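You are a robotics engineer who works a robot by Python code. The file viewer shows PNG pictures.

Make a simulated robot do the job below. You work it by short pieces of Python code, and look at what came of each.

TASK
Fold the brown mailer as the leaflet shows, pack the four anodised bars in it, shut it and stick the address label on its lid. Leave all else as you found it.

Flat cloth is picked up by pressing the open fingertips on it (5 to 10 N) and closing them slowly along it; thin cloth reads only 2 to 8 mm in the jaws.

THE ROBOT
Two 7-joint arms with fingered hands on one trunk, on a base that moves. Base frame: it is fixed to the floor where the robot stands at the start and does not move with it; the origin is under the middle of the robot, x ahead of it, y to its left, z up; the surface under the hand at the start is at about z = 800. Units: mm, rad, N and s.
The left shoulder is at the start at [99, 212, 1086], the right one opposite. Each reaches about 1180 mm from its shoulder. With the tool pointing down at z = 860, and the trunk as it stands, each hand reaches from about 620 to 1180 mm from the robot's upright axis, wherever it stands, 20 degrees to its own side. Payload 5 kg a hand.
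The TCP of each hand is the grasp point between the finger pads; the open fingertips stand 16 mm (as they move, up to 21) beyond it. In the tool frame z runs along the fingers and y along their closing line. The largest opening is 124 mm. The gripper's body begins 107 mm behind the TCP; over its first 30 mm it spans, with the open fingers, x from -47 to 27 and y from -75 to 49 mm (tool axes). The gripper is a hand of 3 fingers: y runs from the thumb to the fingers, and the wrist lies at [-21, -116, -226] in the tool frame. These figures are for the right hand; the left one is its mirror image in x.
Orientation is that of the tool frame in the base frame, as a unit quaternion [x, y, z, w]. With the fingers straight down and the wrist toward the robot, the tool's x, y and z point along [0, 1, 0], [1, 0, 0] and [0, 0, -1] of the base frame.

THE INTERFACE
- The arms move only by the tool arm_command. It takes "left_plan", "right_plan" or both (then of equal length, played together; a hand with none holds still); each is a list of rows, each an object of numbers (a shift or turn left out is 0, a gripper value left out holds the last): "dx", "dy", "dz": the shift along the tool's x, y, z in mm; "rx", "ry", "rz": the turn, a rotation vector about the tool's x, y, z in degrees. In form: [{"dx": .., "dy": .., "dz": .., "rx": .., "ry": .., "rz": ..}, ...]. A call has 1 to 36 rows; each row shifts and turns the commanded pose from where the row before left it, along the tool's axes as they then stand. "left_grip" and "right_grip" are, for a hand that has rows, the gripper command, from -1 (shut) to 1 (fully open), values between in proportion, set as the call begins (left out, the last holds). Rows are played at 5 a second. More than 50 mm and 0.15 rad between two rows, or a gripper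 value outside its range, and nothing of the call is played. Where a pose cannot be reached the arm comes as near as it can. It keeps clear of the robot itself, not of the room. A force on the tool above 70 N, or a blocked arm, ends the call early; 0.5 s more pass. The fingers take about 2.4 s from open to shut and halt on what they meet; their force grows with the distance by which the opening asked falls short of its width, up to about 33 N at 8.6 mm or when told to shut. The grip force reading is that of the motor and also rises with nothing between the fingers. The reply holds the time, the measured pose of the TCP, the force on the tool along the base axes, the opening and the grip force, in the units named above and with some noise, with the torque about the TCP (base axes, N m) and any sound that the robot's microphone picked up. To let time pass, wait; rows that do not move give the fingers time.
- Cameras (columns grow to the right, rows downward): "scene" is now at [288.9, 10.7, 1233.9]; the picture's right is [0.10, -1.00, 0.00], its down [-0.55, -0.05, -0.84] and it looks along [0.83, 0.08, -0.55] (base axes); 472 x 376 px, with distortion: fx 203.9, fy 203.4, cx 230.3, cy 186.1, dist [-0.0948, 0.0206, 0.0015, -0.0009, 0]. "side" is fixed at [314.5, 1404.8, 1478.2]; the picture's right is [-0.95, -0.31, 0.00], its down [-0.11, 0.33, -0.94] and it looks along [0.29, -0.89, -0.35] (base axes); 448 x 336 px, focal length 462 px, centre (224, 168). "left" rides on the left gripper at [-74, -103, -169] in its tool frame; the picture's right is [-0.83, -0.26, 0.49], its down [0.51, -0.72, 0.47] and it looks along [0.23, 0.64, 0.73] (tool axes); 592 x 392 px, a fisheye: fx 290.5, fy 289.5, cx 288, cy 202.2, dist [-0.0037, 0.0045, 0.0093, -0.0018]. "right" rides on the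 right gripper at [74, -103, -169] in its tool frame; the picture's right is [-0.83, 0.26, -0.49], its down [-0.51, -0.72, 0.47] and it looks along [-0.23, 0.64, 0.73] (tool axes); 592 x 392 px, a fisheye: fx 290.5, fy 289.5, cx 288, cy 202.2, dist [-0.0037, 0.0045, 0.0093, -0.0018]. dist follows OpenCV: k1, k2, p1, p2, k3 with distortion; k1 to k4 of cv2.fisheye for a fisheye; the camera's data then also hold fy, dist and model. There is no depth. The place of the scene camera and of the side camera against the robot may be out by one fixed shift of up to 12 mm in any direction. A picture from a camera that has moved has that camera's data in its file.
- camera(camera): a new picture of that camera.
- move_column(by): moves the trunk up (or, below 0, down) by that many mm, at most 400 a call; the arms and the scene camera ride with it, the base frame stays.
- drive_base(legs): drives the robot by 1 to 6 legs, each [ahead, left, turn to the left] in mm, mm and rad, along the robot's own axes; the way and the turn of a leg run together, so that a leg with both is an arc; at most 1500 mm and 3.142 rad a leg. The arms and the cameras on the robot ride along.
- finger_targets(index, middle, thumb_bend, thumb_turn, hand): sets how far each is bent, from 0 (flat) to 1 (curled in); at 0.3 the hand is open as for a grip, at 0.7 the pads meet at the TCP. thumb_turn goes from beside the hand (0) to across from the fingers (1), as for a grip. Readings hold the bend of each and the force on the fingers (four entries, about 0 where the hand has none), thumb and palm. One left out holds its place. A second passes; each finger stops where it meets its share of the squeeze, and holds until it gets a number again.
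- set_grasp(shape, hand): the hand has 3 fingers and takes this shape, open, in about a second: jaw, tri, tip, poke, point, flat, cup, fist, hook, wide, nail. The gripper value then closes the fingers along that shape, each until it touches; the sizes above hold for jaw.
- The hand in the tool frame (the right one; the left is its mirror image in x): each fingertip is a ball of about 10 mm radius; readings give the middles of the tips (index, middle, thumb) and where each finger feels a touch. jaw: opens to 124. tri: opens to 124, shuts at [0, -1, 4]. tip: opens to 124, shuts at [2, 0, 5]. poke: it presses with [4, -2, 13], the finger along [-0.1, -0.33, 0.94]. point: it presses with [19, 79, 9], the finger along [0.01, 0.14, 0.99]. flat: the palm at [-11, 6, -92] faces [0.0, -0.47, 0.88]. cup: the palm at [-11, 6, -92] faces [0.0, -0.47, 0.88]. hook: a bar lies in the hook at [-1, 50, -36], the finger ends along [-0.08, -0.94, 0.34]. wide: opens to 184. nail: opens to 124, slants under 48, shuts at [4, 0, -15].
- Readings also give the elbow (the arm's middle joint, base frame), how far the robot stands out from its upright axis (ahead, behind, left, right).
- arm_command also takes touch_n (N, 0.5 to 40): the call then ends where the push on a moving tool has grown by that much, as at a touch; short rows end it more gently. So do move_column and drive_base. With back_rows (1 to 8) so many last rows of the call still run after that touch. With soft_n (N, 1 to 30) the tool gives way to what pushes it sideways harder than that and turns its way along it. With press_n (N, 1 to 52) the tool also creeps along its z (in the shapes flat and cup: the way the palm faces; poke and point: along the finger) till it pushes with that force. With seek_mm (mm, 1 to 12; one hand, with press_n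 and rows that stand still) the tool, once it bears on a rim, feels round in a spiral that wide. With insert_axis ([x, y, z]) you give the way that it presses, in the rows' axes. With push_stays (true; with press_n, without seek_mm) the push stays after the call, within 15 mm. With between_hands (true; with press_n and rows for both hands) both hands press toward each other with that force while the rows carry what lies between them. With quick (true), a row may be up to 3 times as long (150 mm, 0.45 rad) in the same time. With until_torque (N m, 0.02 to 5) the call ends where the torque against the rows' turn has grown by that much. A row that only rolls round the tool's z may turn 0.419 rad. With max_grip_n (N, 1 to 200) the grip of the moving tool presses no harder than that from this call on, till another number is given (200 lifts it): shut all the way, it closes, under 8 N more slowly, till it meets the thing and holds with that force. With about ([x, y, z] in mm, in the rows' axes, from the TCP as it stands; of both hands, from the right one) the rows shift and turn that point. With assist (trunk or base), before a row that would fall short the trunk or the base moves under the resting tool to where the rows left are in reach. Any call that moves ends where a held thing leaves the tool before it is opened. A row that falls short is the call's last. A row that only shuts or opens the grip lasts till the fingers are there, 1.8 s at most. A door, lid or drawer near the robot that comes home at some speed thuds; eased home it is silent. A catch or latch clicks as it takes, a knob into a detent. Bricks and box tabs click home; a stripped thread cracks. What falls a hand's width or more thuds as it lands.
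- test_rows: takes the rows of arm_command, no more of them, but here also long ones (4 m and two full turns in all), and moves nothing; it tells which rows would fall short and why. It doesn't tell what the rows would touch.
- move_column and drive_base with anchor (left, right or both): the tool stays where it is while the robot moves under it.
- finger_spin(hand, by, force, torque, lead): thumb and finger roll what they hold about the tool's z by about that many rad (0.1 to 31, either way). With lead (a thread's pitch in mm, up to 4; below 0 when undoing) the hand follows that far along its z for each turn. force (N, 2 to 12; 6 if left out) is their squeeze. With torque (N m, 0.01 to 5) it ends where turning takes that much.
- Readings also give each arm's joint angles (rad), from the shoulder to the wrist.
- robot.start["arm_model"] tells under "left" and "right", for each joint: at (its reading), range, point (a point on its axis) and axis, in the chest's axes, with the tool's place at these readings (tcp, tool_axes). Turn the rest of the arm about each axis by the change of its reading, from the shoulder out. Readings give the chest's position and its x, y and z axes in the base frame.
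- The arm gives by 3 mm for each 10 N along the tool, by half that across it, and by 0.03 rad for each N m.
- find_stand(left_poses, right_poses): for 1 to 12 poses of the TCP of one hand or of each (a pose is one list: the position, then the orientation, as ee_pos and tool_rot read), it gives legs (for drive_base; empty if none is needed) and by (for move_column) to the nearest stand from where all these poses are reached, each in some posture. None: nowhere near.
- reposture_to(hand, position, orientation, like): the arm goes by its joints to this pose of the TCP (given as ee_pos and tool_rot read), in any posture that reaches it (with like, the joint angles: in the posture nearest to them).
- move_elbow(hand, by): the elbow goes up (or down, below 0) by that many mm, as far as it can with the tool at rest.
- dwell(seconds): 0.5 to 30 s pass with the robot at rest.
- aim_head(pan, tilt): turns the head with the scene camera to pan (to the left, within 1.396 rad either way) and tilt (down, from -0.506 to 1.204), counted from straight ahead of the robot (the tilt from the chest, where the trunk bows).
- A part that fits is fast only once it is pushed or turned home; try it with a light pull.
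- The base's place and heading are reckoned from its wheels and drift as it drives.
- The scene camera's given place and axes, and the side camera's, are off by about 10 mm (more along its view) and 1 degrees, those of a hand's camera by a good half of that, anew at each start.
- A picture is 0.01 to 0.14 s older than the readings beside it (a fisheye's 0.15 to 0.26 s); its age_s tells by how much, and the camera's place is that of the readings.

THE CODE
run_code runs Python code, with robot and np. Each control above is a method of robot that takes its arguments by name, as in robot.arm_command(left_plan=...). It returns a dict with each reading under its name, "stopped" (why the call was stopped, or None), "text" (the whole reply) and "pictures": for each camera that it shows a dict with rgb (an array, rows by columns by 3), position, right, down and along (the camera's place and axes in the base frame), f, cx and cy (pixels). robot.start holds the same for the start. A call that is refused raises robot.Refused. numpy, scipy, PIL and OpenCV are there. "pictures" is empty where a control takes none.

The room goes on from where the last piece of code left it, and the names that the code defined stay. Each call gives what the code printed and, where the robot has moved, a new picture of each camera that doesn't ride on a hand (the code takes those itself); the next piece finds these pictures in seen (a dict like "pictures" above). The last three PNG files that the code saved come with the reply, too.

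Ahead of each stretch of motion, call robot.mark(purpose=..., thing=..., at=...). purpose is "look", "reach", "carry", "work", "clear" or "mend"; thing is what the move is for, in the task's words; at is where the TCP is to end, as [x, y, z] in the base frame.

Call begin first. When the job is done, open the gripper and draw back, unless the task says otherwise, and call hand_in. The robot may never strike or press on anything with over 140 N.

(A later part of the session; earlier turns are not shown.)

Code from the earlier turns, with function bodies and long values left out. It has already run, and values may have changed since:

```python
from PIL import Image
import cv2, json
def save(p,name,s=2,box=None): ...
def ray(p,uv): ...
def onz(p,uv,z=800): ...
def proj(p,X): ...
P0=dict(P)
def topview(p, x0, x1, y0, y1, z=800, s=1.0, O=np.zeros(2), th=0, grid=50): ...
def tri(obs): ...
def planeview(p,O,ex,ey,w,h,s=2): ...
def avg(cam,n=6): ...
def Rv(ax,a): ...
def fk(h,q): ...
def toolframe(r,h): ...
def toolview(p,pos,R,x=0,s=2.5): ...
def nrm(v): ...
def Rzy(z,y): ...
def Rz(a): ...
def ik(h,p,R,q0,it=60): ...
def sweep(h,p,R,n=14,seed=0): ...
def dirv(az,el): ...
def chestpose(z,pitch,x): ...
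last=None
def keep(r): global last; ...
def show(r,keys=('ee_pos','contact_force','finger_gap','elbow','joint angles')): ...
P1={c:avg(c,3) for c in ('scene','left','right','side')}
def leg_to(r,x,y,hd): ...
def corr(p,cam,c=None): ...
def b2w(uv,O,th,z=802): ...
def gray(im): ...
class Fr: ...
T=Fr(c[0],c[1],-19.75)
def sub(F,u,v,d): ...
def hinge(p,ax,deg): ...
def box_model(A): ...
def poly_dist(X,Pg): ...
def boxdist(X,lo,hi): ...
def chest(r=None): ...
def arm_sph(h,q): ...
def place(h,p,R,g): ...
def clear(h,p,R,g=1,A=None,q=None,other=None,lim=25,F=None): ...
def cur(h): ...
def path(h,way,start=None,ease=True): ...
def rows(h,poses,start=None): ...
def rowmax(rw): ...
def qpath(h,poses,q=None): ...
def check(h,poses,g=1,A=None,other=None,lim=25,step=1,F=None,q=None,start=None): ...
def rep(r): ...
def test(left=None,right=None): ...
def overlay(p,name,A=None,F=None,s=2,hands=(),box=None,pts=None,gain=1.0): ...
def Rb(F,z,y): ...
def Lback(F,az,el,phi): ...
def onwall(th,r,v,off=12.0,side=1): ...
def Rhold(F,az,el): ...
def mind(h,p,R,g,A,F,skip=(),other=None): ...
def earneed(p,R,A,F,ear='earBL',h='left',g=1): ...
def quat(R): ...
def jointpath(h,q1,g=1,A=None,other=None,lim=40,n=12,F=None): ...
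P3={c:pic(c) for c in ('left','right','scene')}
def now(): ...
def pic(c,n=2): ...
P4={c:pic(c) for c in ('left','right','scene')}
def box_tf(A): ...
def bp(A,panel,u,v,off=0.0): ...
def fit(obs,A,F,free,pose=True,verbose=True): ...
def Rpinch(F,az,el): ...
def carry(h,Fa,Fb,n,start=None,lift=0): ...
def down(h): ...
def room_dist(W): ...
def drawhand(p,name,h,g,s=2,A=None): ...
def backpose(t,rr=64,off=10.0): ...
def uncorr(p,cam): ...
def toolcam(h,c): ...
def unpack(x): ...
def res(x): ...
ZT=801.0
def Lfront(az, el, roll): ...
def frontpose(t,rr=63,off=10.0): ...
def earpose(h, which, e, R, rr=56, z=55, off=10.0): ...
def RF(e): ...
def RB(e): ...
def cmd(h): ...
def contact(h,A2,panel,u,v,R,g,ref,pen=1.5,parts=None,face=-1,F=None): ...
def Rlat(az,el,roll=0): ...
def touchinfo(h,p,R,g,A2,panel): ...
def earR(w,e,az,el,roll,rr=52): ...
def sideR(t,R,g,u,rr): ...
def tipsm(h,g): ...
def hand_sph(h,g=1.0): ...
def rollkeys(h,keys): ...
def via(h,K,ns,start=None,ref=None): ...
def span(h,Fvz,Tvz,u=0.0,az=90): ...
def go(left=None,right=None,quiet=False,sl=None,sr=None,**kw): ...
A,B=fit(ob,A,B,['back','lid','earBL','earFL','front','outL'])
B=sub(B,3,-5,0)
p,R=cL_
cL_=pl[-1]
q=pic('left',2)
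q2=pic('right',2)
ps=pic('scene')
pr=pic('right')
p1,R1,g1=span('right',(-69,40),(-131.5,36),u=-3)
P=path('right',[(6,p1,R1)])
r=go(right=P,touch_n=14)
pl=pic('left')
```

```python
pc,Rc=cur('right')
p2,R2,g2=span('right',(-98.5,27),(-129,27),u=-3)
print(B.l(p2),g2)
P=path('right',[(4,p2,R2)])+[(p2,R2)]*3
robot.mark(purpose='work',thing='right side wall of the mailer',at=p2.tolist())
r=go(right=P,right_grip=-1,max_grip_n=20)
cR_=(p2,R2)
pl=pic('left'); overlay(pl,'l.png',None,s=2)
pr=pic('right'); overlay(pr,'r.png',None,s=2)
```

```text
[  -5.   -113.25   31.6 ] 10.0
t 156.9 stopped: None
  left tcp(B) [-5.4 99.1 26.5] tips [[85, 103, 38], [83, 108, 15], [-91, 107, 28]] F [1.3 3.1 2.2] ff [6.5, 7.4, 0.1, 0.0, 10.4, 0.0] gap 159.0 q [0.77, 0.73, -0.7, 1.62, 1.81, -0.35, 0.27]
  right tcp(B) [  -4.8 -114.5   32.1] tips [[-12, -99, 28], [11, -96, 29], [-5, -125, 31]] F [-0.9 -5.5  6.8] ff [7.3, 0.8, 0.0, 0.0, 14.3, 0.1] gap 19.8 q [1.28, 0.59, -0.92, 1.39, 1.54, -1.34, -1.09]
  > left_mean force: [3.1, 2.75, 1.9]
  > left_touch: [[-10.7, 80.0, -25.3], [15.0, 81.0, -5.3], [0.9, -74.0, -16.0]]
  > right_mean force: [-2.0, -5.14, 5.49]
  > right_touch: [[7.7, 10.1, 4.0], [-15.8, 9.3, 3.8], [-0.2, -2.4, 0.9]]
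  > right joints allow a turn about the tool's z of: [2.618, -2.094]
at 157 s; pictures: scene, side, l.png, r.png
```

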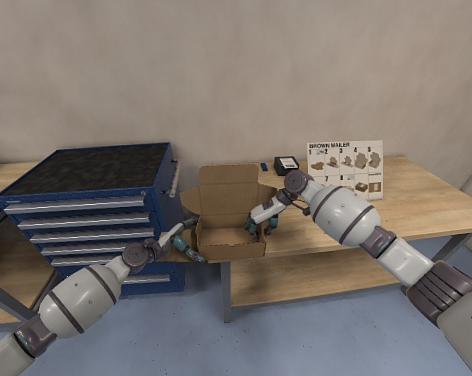

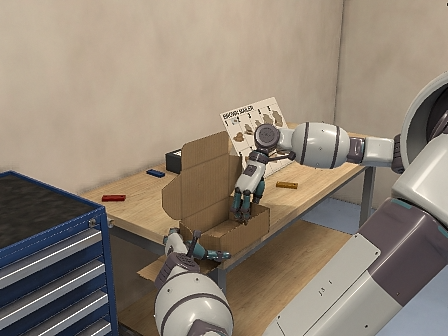

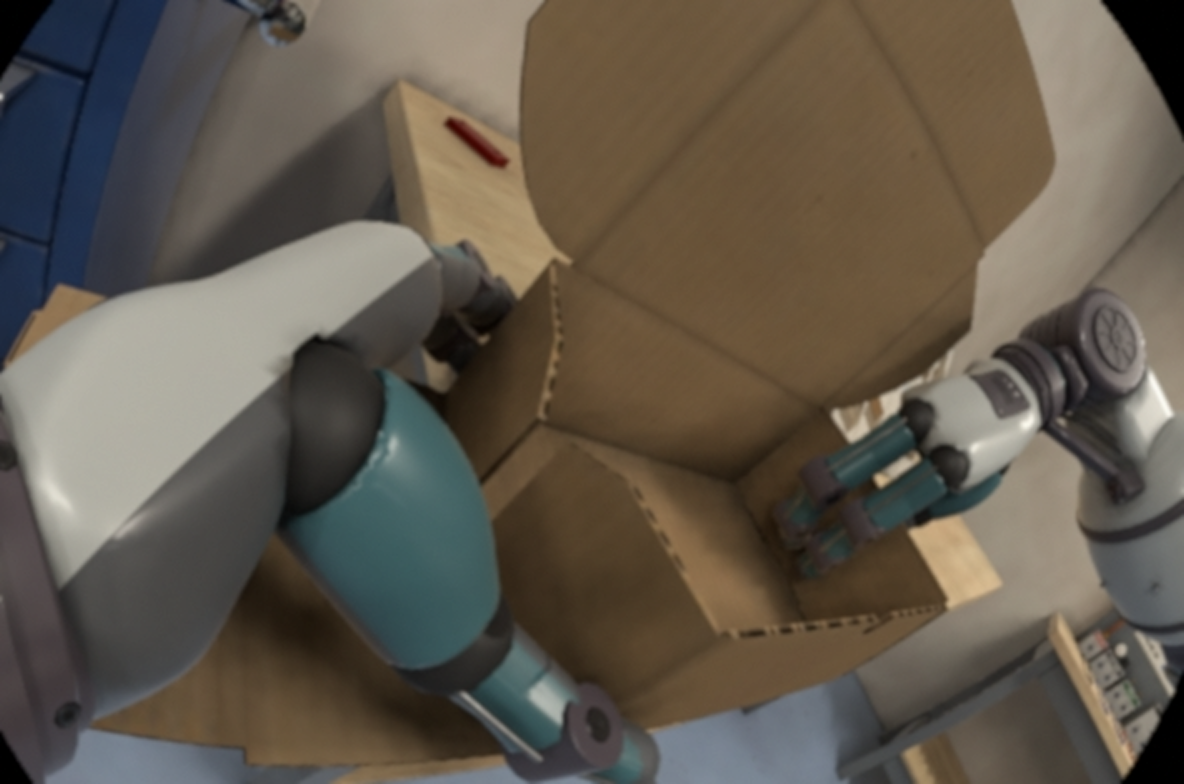

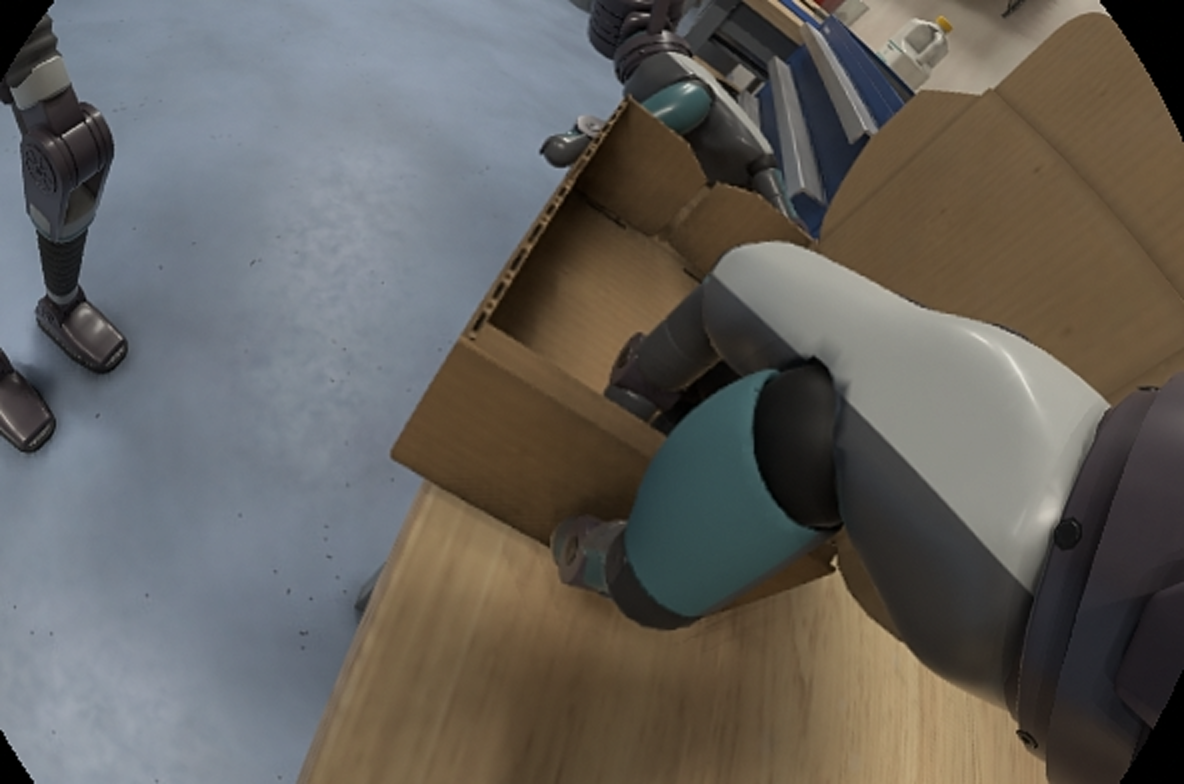

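```python
print(last['text'])
pl=pic('left',6); A['inR']=180
overlay(pl,'l.png',None,s=6,box=(340,180,500,330),gain=1.8)
overlay(pl,'l2.png',A,s=6,box=(340,180,500,330),gain=1.8)
ps=pic('scene',6); overlay(ps,'s.png',None,s=8,box=(180,190,290,280),gain=1.4)
```

```text
time_s: 156.9
left_ee_pos: [722.8, 315.7, 827.5]
left_tool_rot: [0.684, 0.451, -0.475, 0.322]
left_contact_force: [2.3, 2.4, 2.2]
left_mean force: [3.1, 2.75, 1.9]
left_ft_torque: [-0.01, -0.07, 0.24]
left_finger_gap: 159.0
left_gripper_force: 16.1
left_shape: wide
left_bend: [0.22, 0.23, 0.0, 1.0]
left_finger forces: [6.5, 7.4, 0.1, 0.0, 10.4, 0.0]
left_fingertips: [[-8.0, 90.0, -9.7], [15.5, 87.9, -5.7], [-0.3, -86.2, -5.7]]
left_touch: [[-10.7, 80.0, -25.3], [15.0, 81.0, -5.3], [0.9, -74.0, -16.0]]
left_joint angles: [0.771, 0.731, -0.705, 1.621, 1.812, -0.347, 0.271]
left_elbow: [437.3, 912.9, 950.0]
right_ee_pos: [645.8, 116.4, 833.1]
right_tool_rot: [0.186, 0.983, 0.0, 0.0]
right_contact_force: [-2.8, -4.8, 6.8]
right_mean force: [-2.0, -5.14, 5.49]
right_ft_torque: [-0.02, 0.01, -0.03]
right_finger_gap: 19.8
right_gripper_force: 19.8
right_shape: jaw
right_bend: [0.67, 0.66, 0.65, 1.0]
right_finger forces: [7.3, 0.8, 0.0, 0.0, 14.3, 0.1]
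right_fingertips: [[7.7, 15.8, 4.4], [-16.0, 18.3, 2.6], [-0.2, -10.0, 1.0]]
right_touch: [[7.7, 10.1, 4.0], [-15.8, 9.3, 3.8], [-0.2, -2.4, 0.9]]
right_joint angles: [1.281, 0.586, -0.915, 1.393, 1.543, -1.344, -1.089]
right_elbow: [180.9, -35.1, 1035.5]
right joints allow a turn about the tool's z of: [2.618, -2.094]
trunk travel left (down, up): [-474.0, 90.0]
robot x, y, heading: [16.0, 539.3, -0.438]
stands out: [841.0, 260.0, 611.0, 550.0]
chest position: [56.1, 523.9, 1292.5]
chest axes: [[0.8331, -0.3923, -0.3898], [0.4261, 0.9047, 0.0001], [0.3526, -0.1662, 0.9209]]
head pan, tilt: [-0.002, 0.62]
at 157 s; pictures: l.png, l2.png, s.png
```

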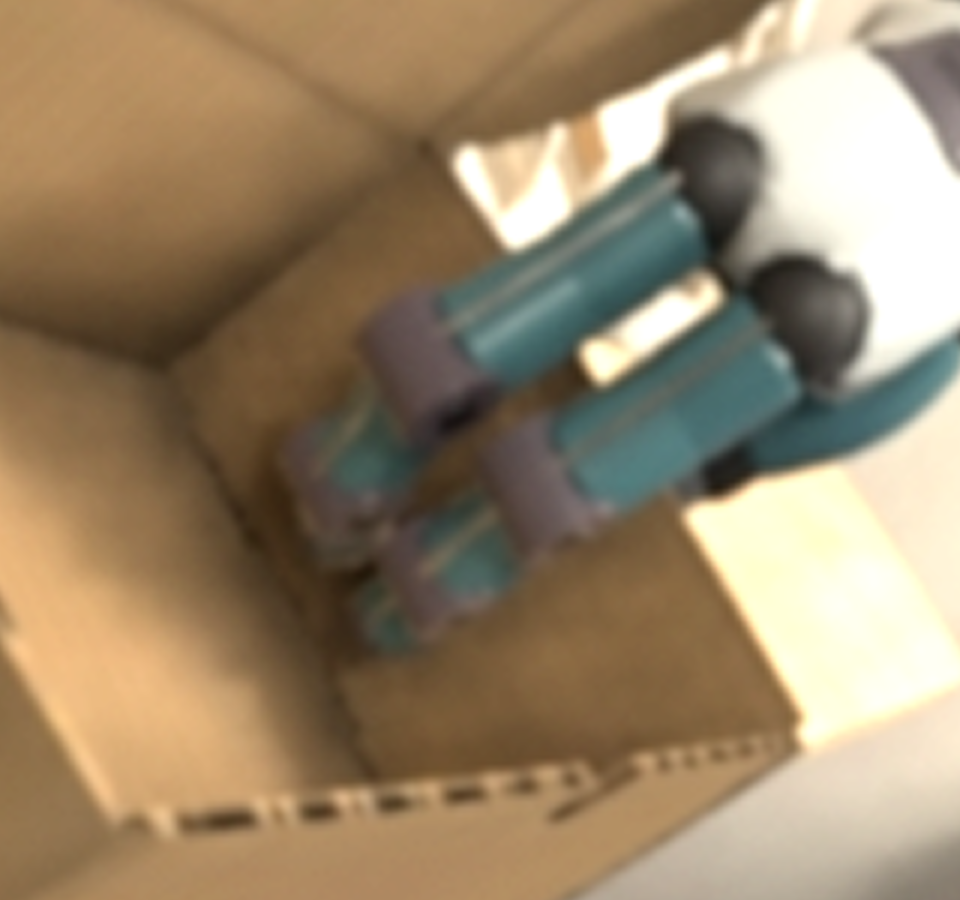

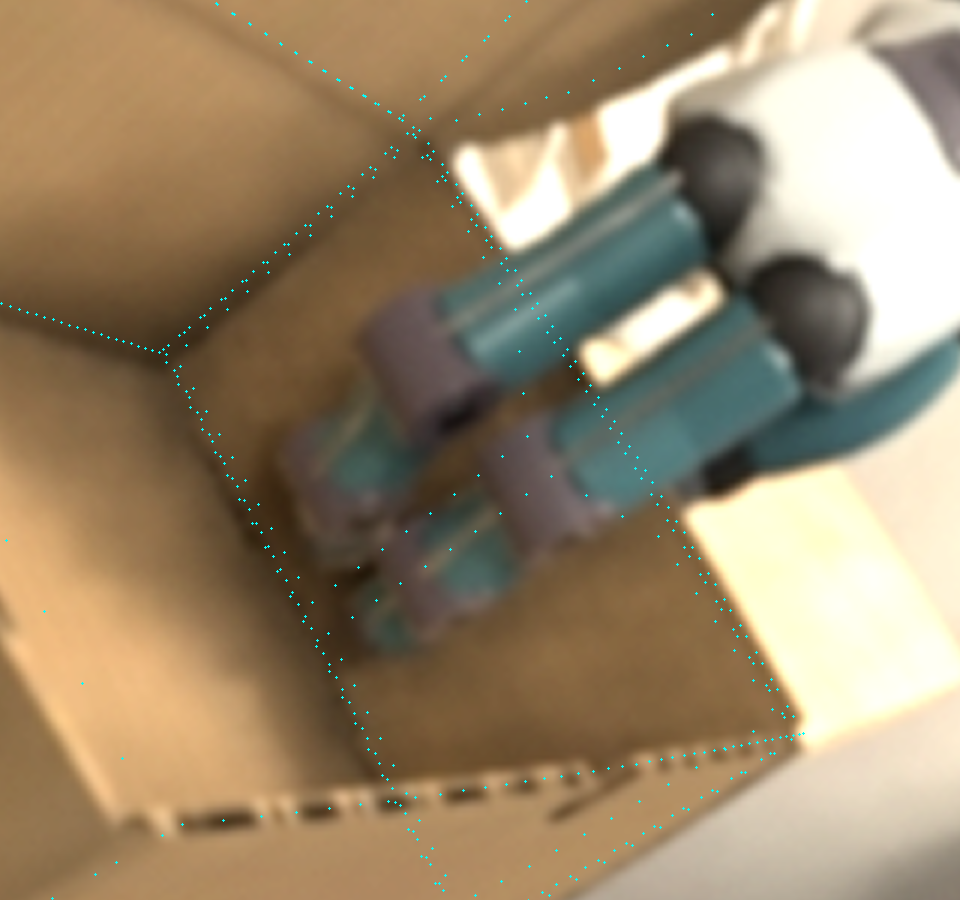

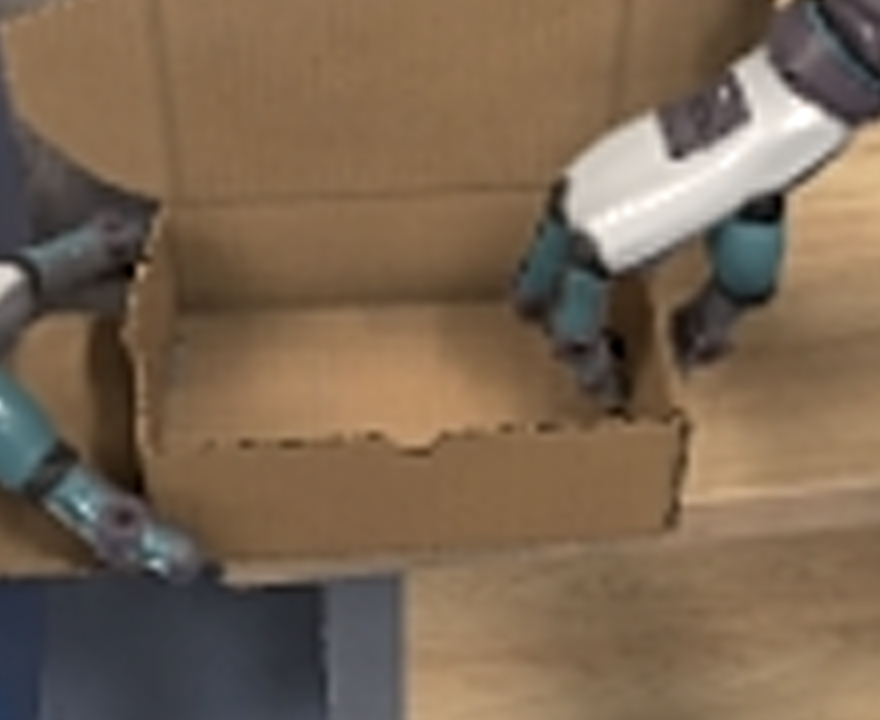

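```python
p3=p2+B.R@np.array([0,-5,-4])
P=path('right',[(3,p3,R2)],start=cR_)+[(p3,R2)]*3
robot.mark(purpose='work',thing='right side wall of the mailer',at=p3.tolist())
r=go(right=P,sr=cR_,right_grip=-1,max_grip_n=33)
cR_=(p3,R2)
print(r['right_fingertips'],r['right_bend'],r['right_gripper_force'])
pl=pic('left',6)
overlay(pl,'l.png',None,s=6,box=(340,180,500,330),gain=1.8)
```

```text
t 158.2 stopped: None
  left tcp(B) [-5.6 99.2 26.3] tips [[84, 103, 39], [83, 107, 15], [-92, 107, 28]] F [3.1 2.5 1.6] ff [5.7, 7.9, 0.0, 0.0, 10.0, 0.0] gap 159.2 q [0.77, 0.73, -0.71, 1.62, 1.81, -0.35, 0.28]
  right tcp(B) [  -4.6 -117.5   31.3] tips [[-14, -101, 27], [12, -100, 28], [-5, -125, 30]] F [-0.4 -1.1 10.5] ff [18.0, 7.1, 0.0, 0.0, 26.5, 0.0] gap 15.0 q [1.28, 0.59, -0.91, 1.39, 1.55, -1.34, -1.1]
  > left_mean force: [3.02, 0.97, 1.66]
  > left_touch: [[-12.6, 81.1, -25.2], [14.3, 81.0, -4.9], [0.5, -74.1, -17.4]]
  > right_mean force: [-1.32, -1.49, 11.08]
  > right_touch: [[8.5, 10.4, 4.7], [-15.5, 9.7, 3.2], [0.0, 0.7, 0.6]]
  > right joints allow a turn about the tool's z of: [2.618, -2.094]
[[9.1, 16.3, 4.0], [-16.1, 17.3, 3.4], [0.2, -7.4, 0.8]] [0.67, 0.67, 0.68, 1.0] 32.6
at 158 s; pictures: scene, side, l.png
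```

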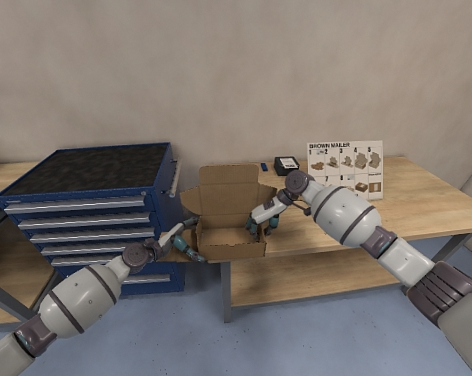

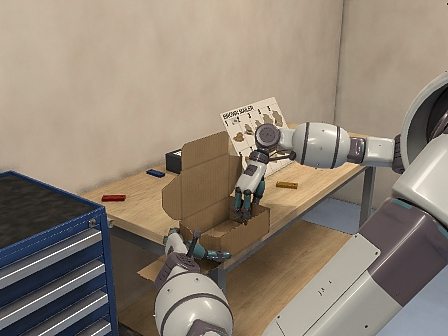

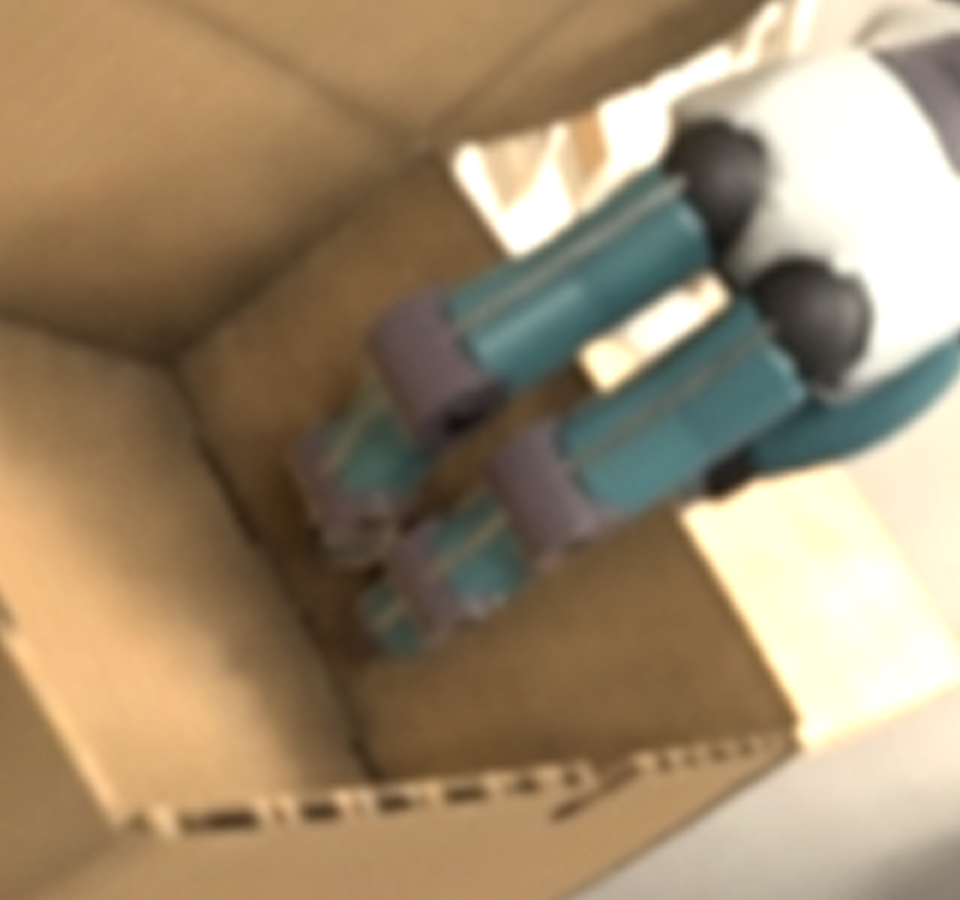

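```python
pl=pic('left',12)
def zoom(p,name,box,s=10,gamma=0.7,gain=1.6):
    im=p['rgb'].astype(float)[box[1]:box[3],box[0]:box[2]]
    im=cv2.resize(im,None,fx=s,fy=s,interpolation=cv2.INTER_LANCZOS4)
    im=np.clip(255*(np.clip(im*gain,0,255)/255)**gamma,0,255)
    Image.fromarray(im.astype(np.uint8)).save(name)
zoom(pl,'l.png',(355,230,425,320),10,1.0,2.4)
im=planeview.__doc__
print(last['text'][-600:])
```

```text
ingertips: [[9.1, 16.3, 4.0], [-16.1, 17.3, 3.4], [0.2, -7.4, 0.8]]
right_touch: [[8.5, 10.4, 4.7], [-15.5, 9.7, 3.2], [0.0, 0.7, 0.6]]
right_joint angles: [1.278, 0.588, -0.911, 1.389, 1.548, -1.344, -1.098]
right_elbow: [180.0, -37.8, 1038.7]
right joints allow a turn about the tool's z of: [2.618, -2.094]
trunk travel left (down, up): [-474.0, 90.0]
robot x, y, heading: [16.0, 539.3, -0.438]
stands out: [840.0, 260.0, 611.0, 550.0]
chest position: [55.7, 524.7, 1292.2]
chest axes: [[0.8333, -0.3924, -0.3895], [0.426, 0.9047, -0.0002], [0.3525, -0.1657, 0.921]]
head pan, tilt: [-0.002, 0.62]
at 158 s; pictures: l.png
```

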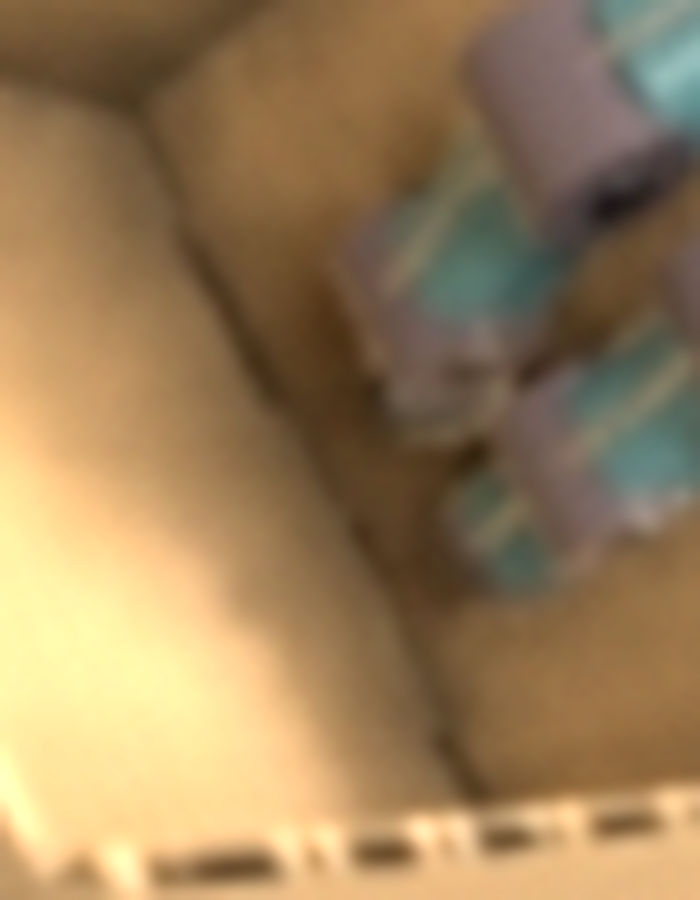

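```python
p4=p3+B.R@np.array([0,3,3])
P=path('right',[(2,p4,R2)],start=cR_)+[(p4,R2)]*3
robot.mark(purpose='work',thing='right side wall of the mailer',at=p4.tolist())
r=go(right=P,sr=cR_,right_grip=32/62-1)
cR_=(p4,R2)
print(r['right_fingertips'],r['right_bend'],r['right_gripper_force'])
pl=pic('left',8)
overlay(pl,'l.png',None,s=6,box=(340,180,500,330),gain=1.8)
zoom(pl,'l2.png',(355,230,425,320),10,1.0,2.4)
```

```text
t 160.5 stopped: None
  left tcp(B) [-6.4 97.2 25.1] tips [[83, 99, 38], [82, 104, 14], [-92, 105, 26]] F [ 0.4 -0.4  3. ] ff [3.7, 8.3, 0.0, 0.0, 10.9, 0.0] gap 158.1 q [0.77, 0.73, -0.7, 1.62, 1.81, -0.35, 0.27]
  right tcp(B) [  -5.7 -116.4   32.1] tips [[-14, -91, 27], [10, -90, 27], [-6, -144, 29]] F [-0.2  1.4  0.5] ff [1.1, 0.1, 0.1, 0.0, 0.1, 0.0] gap 32.9 q [1.28, 0.59, -0.91, 1.4, 1.54, -1.35, -1.09]
  > left_mean force: [0.98, 0.41, 2.42]
  > left_touch: [[-11.8, 79.5, -24.4], [14.4, 80.3, -5.3], [1.8, -73.8, -16.7]]
  > right_mean force: [-0.04, 0.39, 0.3]
  > right_touch: [[9.2, 17.0, 6.3], -, -]
  > right joints allow a turn about the tool's z of: [2.618, -2.094]
[[8.6, 25.6, 5.5], [-15.8, 26.0, 5.1], [0.2, -27.2, 2.7]] [0.59, 0.59, 0.59, 1.0] 0.1
at 161 s; pictures: scene, side, l.png, l2.png
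```

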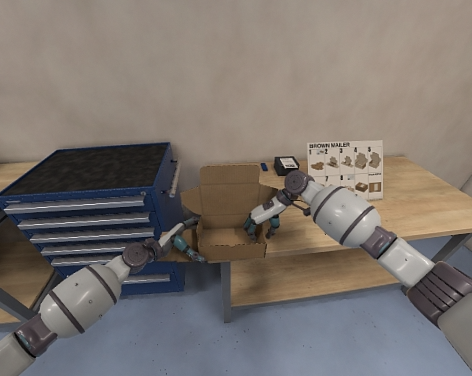

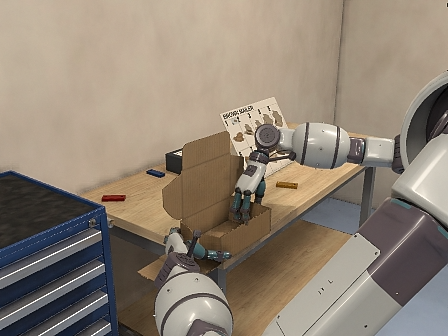

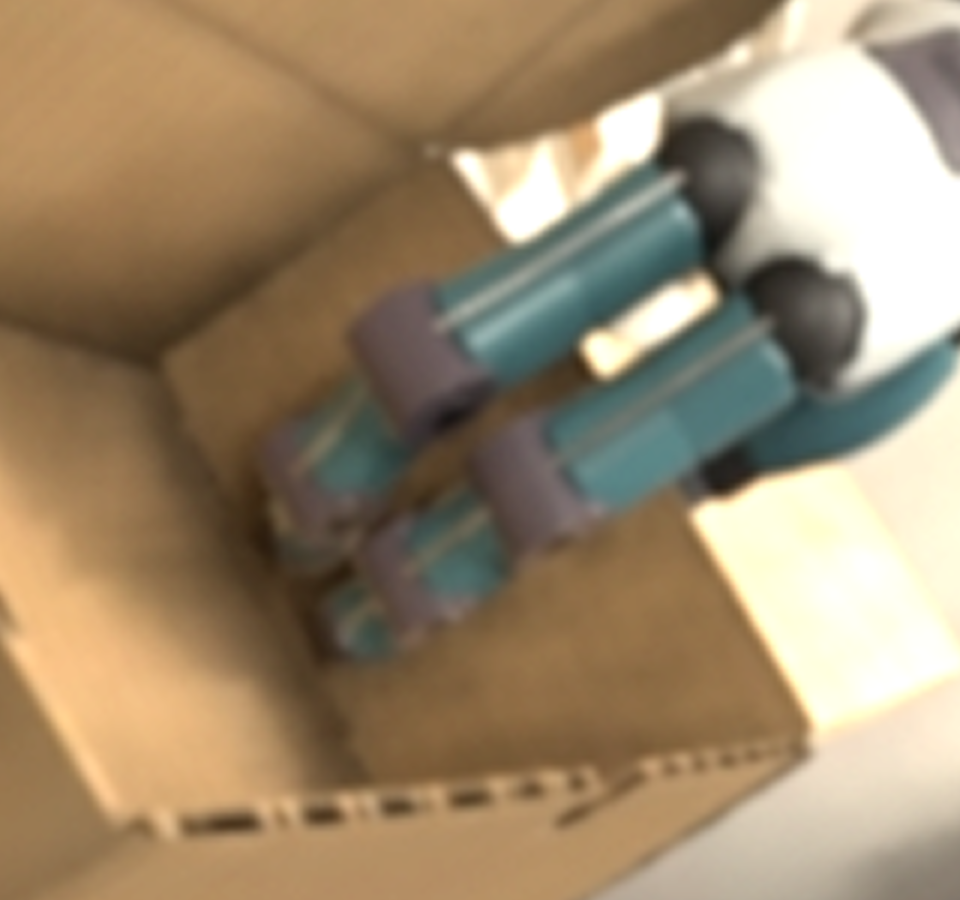

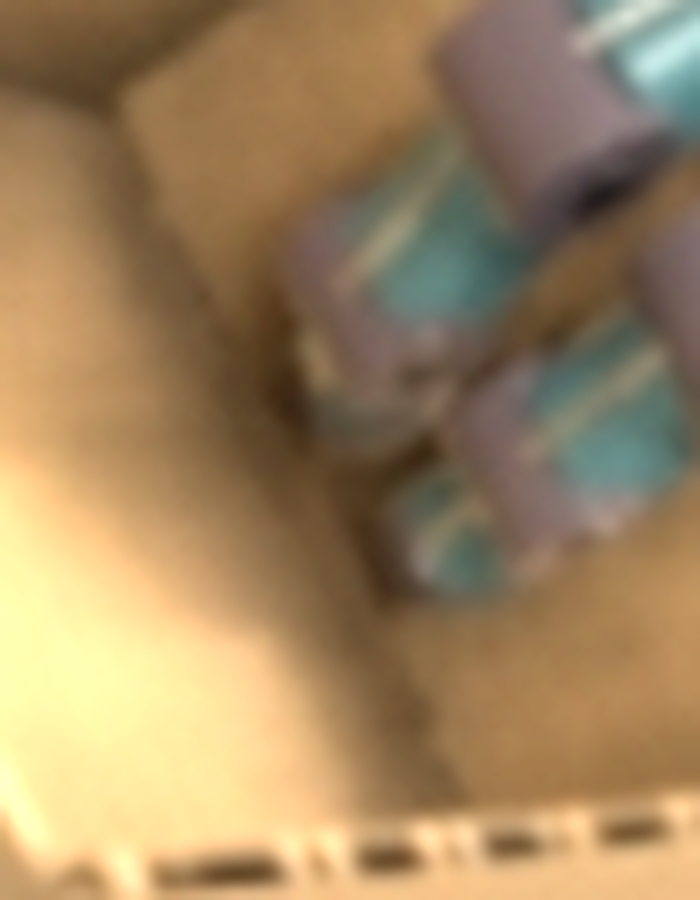

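```python
pr=pic('right',8)
zoom(pr,'r.png',(180,135,340,295),6,1.0,1.7)
overlay(pr,'r2.png',{**A,'inR':172},s=6,box=(180,135,340,295),gain=1.7)
ps=pic('scene',10); zoom(ps,'s.png',(245,220,280,262),20,1.0,1.5)
print(B.l(pr['position']),B.l(pl['position']),B.l(ps['position']))
```

```text
[ -81.20102452 -223.05351064  206.54478638] [-105.71510423  232.18155795  149.13652553] [-521.0973634    34.88293182  642.64690292]
at 161 s; pictures: r.png, r2.png, s.png
```

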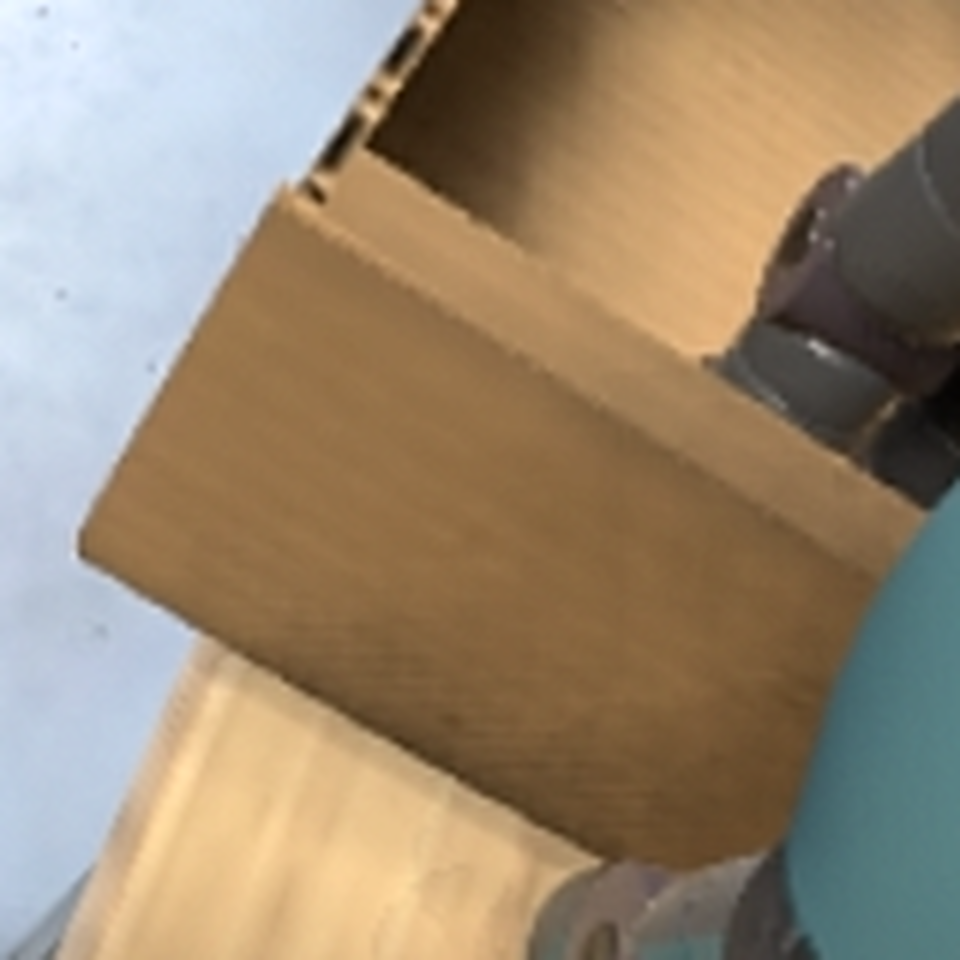

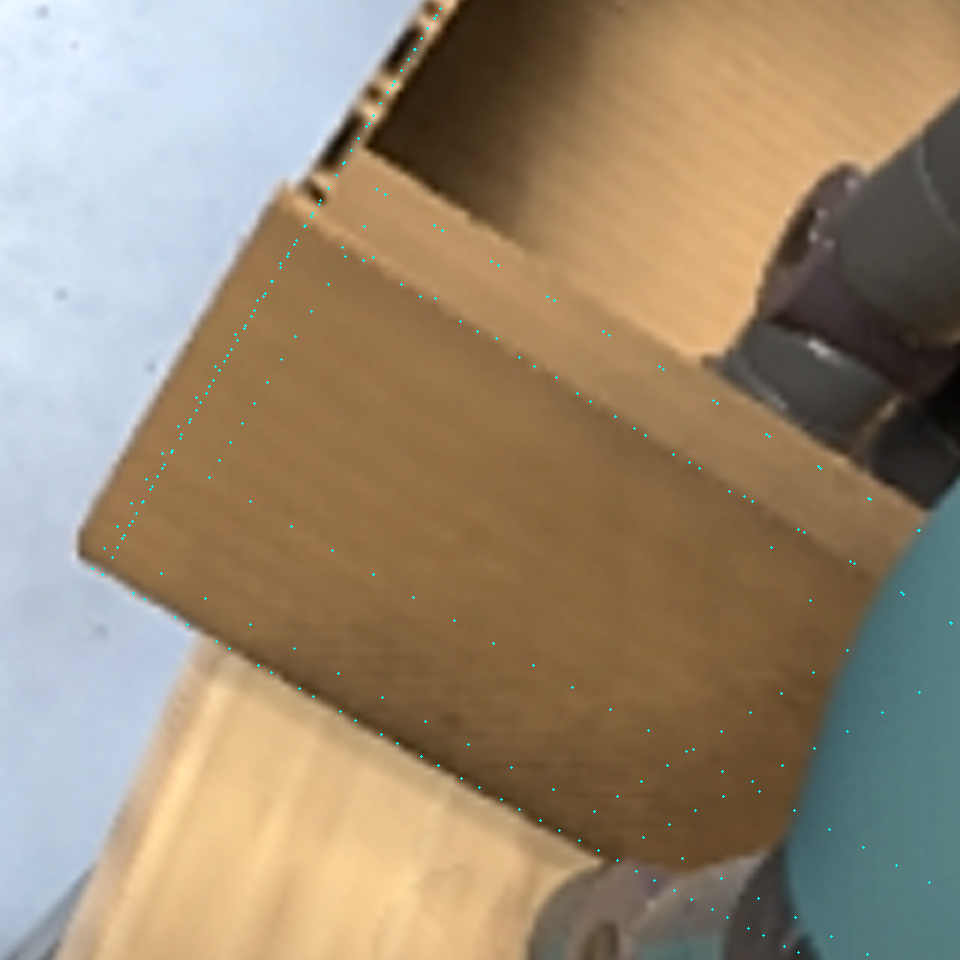

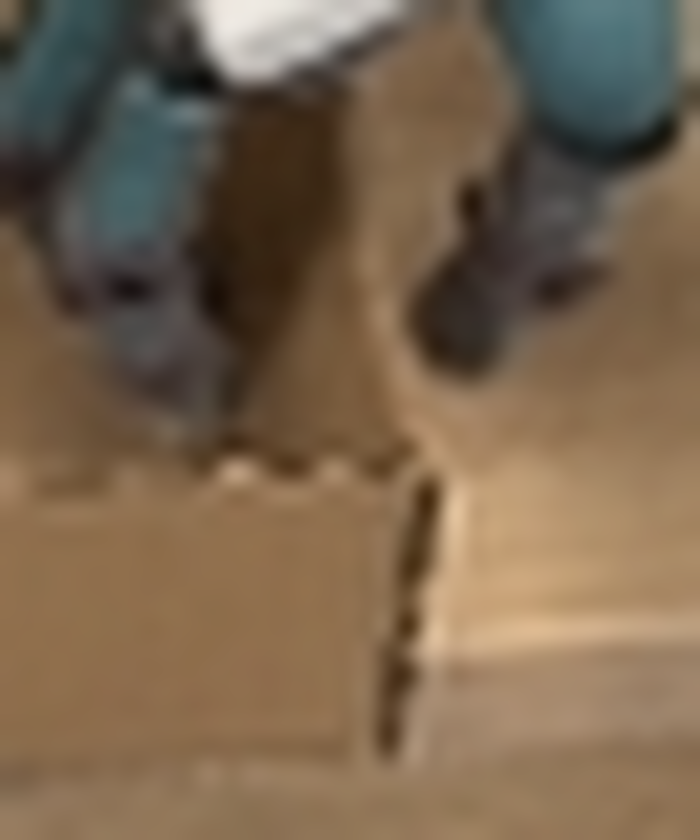

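```python
import os
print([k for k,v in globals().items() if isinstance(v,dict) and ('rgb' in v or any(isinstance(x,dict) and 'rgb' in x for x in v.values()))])
print(sorted([f for f in os.listdir('.') if f.endswith('.png')]))
for n in ('P0','P1','P2','P3','P4'):
    v=globals()[n]
    print(n,type(v), (list(v.keys()) if isinstance(v,dict) else len(v)))
    if isinstance(v,dict):
        for c,p in v.items():
            if isinstance(p,dict): print('   ',c,np.round(T.l(np.array(p['position']))),np.round(np.array(p['along'])@T.R,2))
```

```text
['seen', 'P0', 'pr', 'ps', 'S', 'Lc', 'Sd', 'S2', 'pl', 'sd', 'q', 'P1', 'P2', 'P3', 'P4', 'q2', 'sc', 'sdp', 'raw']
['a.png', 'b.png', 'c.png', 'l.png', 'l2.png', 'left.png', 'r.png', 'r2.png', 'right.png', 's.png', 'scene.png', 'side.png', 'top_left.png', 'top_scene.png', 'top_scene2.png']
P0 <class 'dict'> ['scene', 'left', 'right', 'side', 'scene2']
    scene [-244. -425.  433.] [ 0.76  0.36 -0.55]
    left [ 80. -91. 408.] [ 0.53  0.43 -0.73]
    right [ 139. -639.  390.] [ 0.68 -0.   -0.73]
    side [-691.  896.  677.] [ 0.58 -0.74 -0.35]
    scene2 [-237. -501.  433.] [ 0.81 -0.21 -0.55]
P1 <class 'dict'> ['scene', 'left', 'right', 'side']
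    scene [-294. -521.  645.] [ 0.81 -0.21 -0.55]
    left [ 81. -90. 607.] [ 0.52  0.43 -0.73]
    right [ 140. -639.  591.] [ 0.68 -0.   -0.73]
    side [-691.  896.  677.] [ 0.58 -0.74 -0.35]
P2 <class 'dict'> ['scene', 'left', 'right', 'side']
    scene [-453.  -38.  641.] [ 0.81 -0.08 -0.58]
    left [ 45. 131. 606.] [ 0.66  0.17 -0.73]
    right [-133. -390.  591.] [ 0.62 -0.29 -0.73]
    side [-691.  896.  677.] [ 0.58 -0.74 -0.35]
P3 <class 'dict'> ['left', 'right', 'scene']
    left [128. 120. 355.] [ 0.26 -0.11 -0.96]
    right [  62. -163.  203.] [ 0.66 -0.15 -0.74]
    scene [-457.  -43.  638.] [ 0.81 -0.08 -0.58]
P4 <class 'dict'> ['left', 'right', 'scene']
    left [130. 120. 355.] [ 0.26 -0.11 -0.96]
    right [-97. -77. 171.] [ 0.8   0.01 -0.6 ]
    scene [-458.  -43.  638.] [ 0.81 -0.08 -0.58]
at 161 s; pictures: none, as the robot has not moved
```

```python
p=P1['right']; Image.fromarray(cv2.resize(p['rgb'],None,fx=2,fy=2,interpolation=cv2.INTER_CUBIC)).save('a.png')
p=P0['right']; Image.fromarray(cv2.resize(p['rgb'],None,fx=2,fy=2,interpolation=cv2.INTER_CUBIC)).save('b.png')
p=P3['right']; Image.fromarray(cv2.resize(p['rgb'],None,fx=2,fy=2,interpolation=cv2.INTER_CUBIC)).save('c.png')
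```

```text
at 161 s; pictures: a.png, b.png, c.png
```

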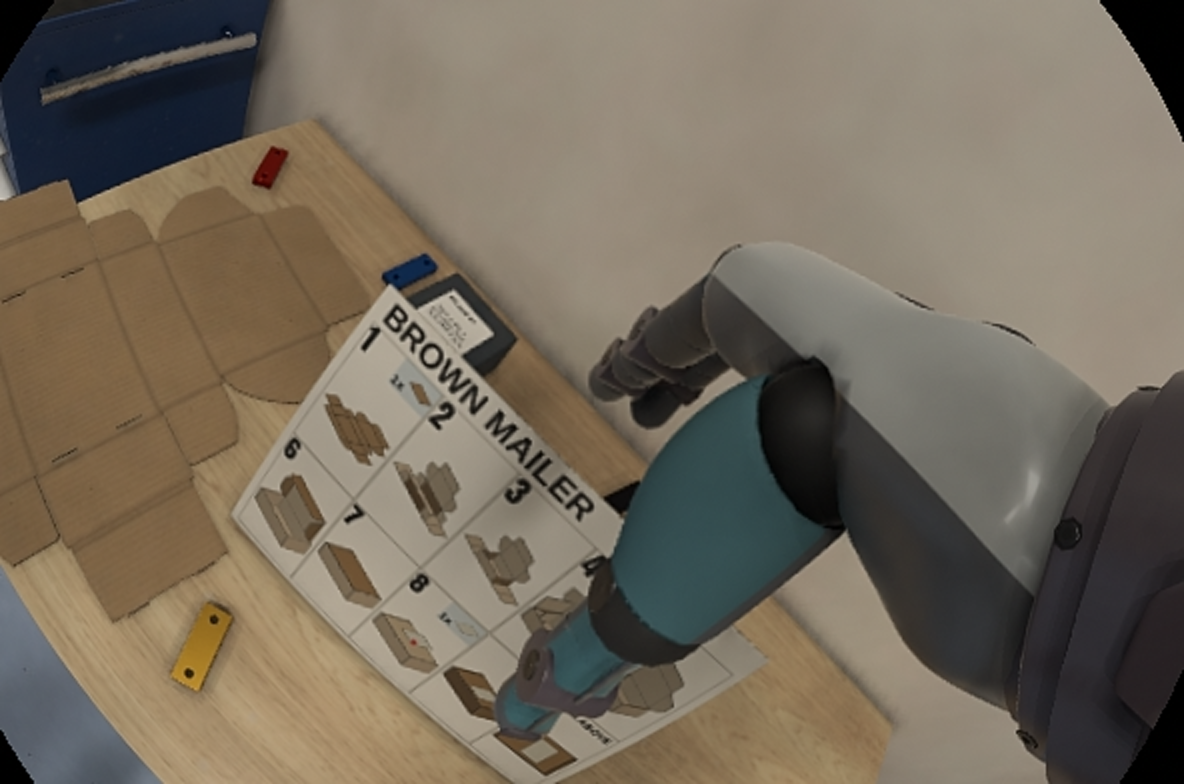

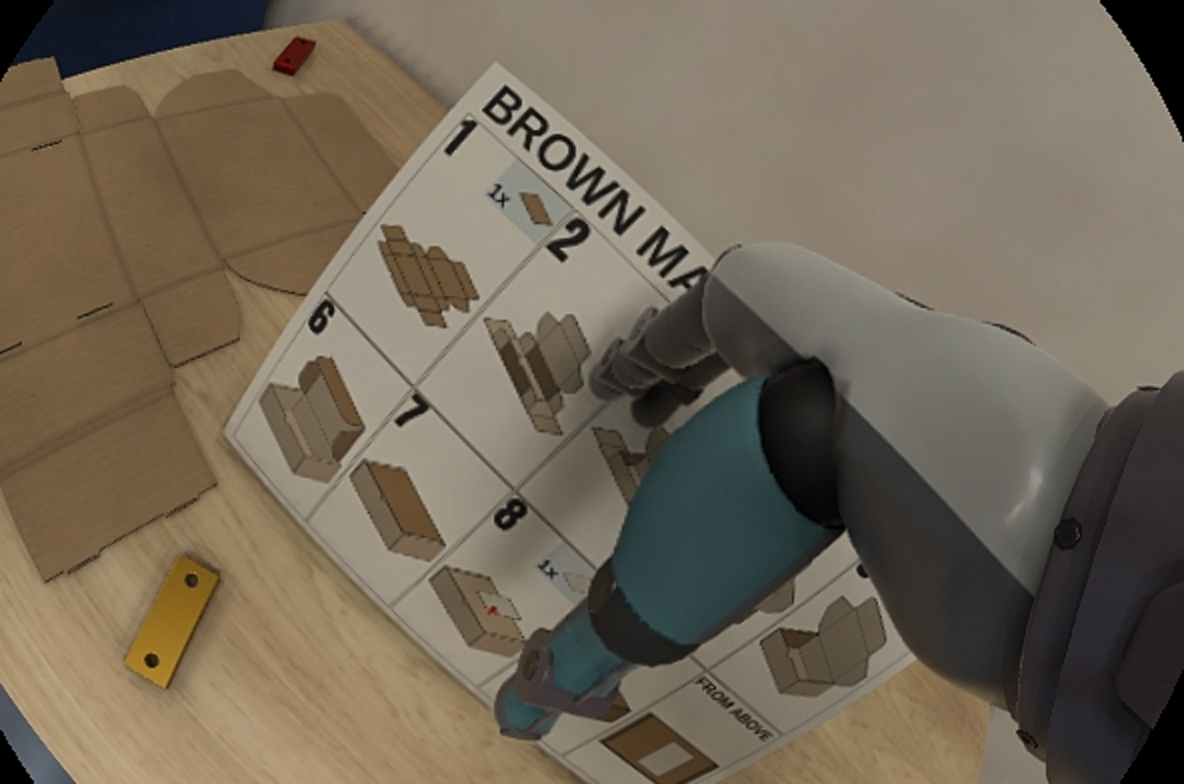

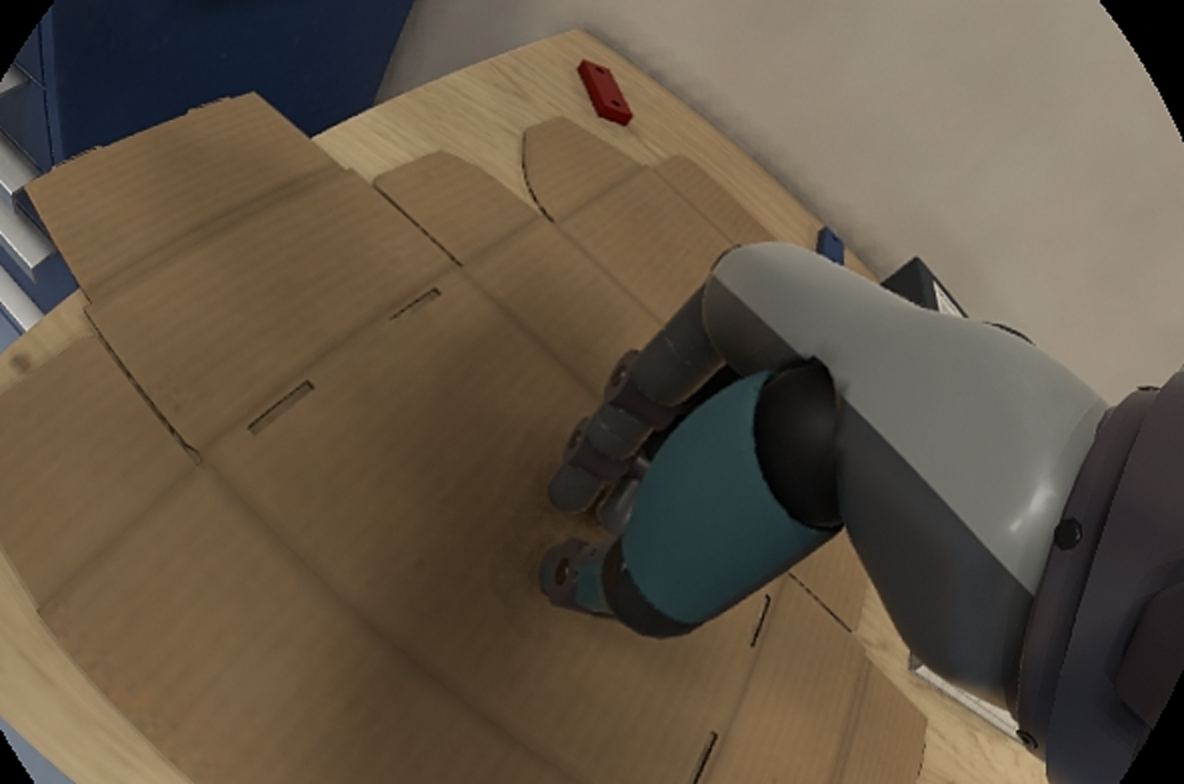

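```python
p=P3['right']
print('raw' in p, p.keys())
def floorpts(p,pxs,z=ZT+3): return np.array([onz(p,np.array(x,float),z) for x in pxs])
a=floorpts(p,[(196/2,462/2),(462/2,265/2)]); print(a,np.linalg.norm(a[0]-a[1]))
ex=nrm(a[1]-a[0]); ey=np.cross([0,0,1],ex)
O=a[0]-ex*15+ey*190
im=planeview(p,O,ex,-ey,185,215,s=4)
im=np.clip((im.astype(float)-40)*2.2,0,255).astype(np.uint8).copy()
for k in range(-20,190,10):
    y=int((190-k)*4); cv2.line(im,(0,y),(12,y),(0,255,255),1); cv2.putText(im,str(k),(14,y+4),0,0.4,(255,255,0),1)
Image.fromarray(im).save('a.png')
p=P3['left']; Image.fromarray(cv2.resize(p['rgb'],None,fx=2,fy=2,interpolation=cv2.INTER_CUBIC)).save('b.png')
p=P4['right']; Image.fromarray(cv2.resize(p['rgb'],None,fx=2,fy=2,interpolation=cv2.INTER_CUBIC)).save('c.png')
```

```text
False dict_keys(['position', 'right', 'down', 'along', 'f', 'cx', 'cy', 'fy', 'dist', 'model', 'age_s', 'rgb'])
[[[734.88459501 198.09094904 804.        ]]

 [[873.96858909 124.64312606 804.        ]]] 157.28617266279852
at 161 s; pictures: a.png, b.png, c.png
```

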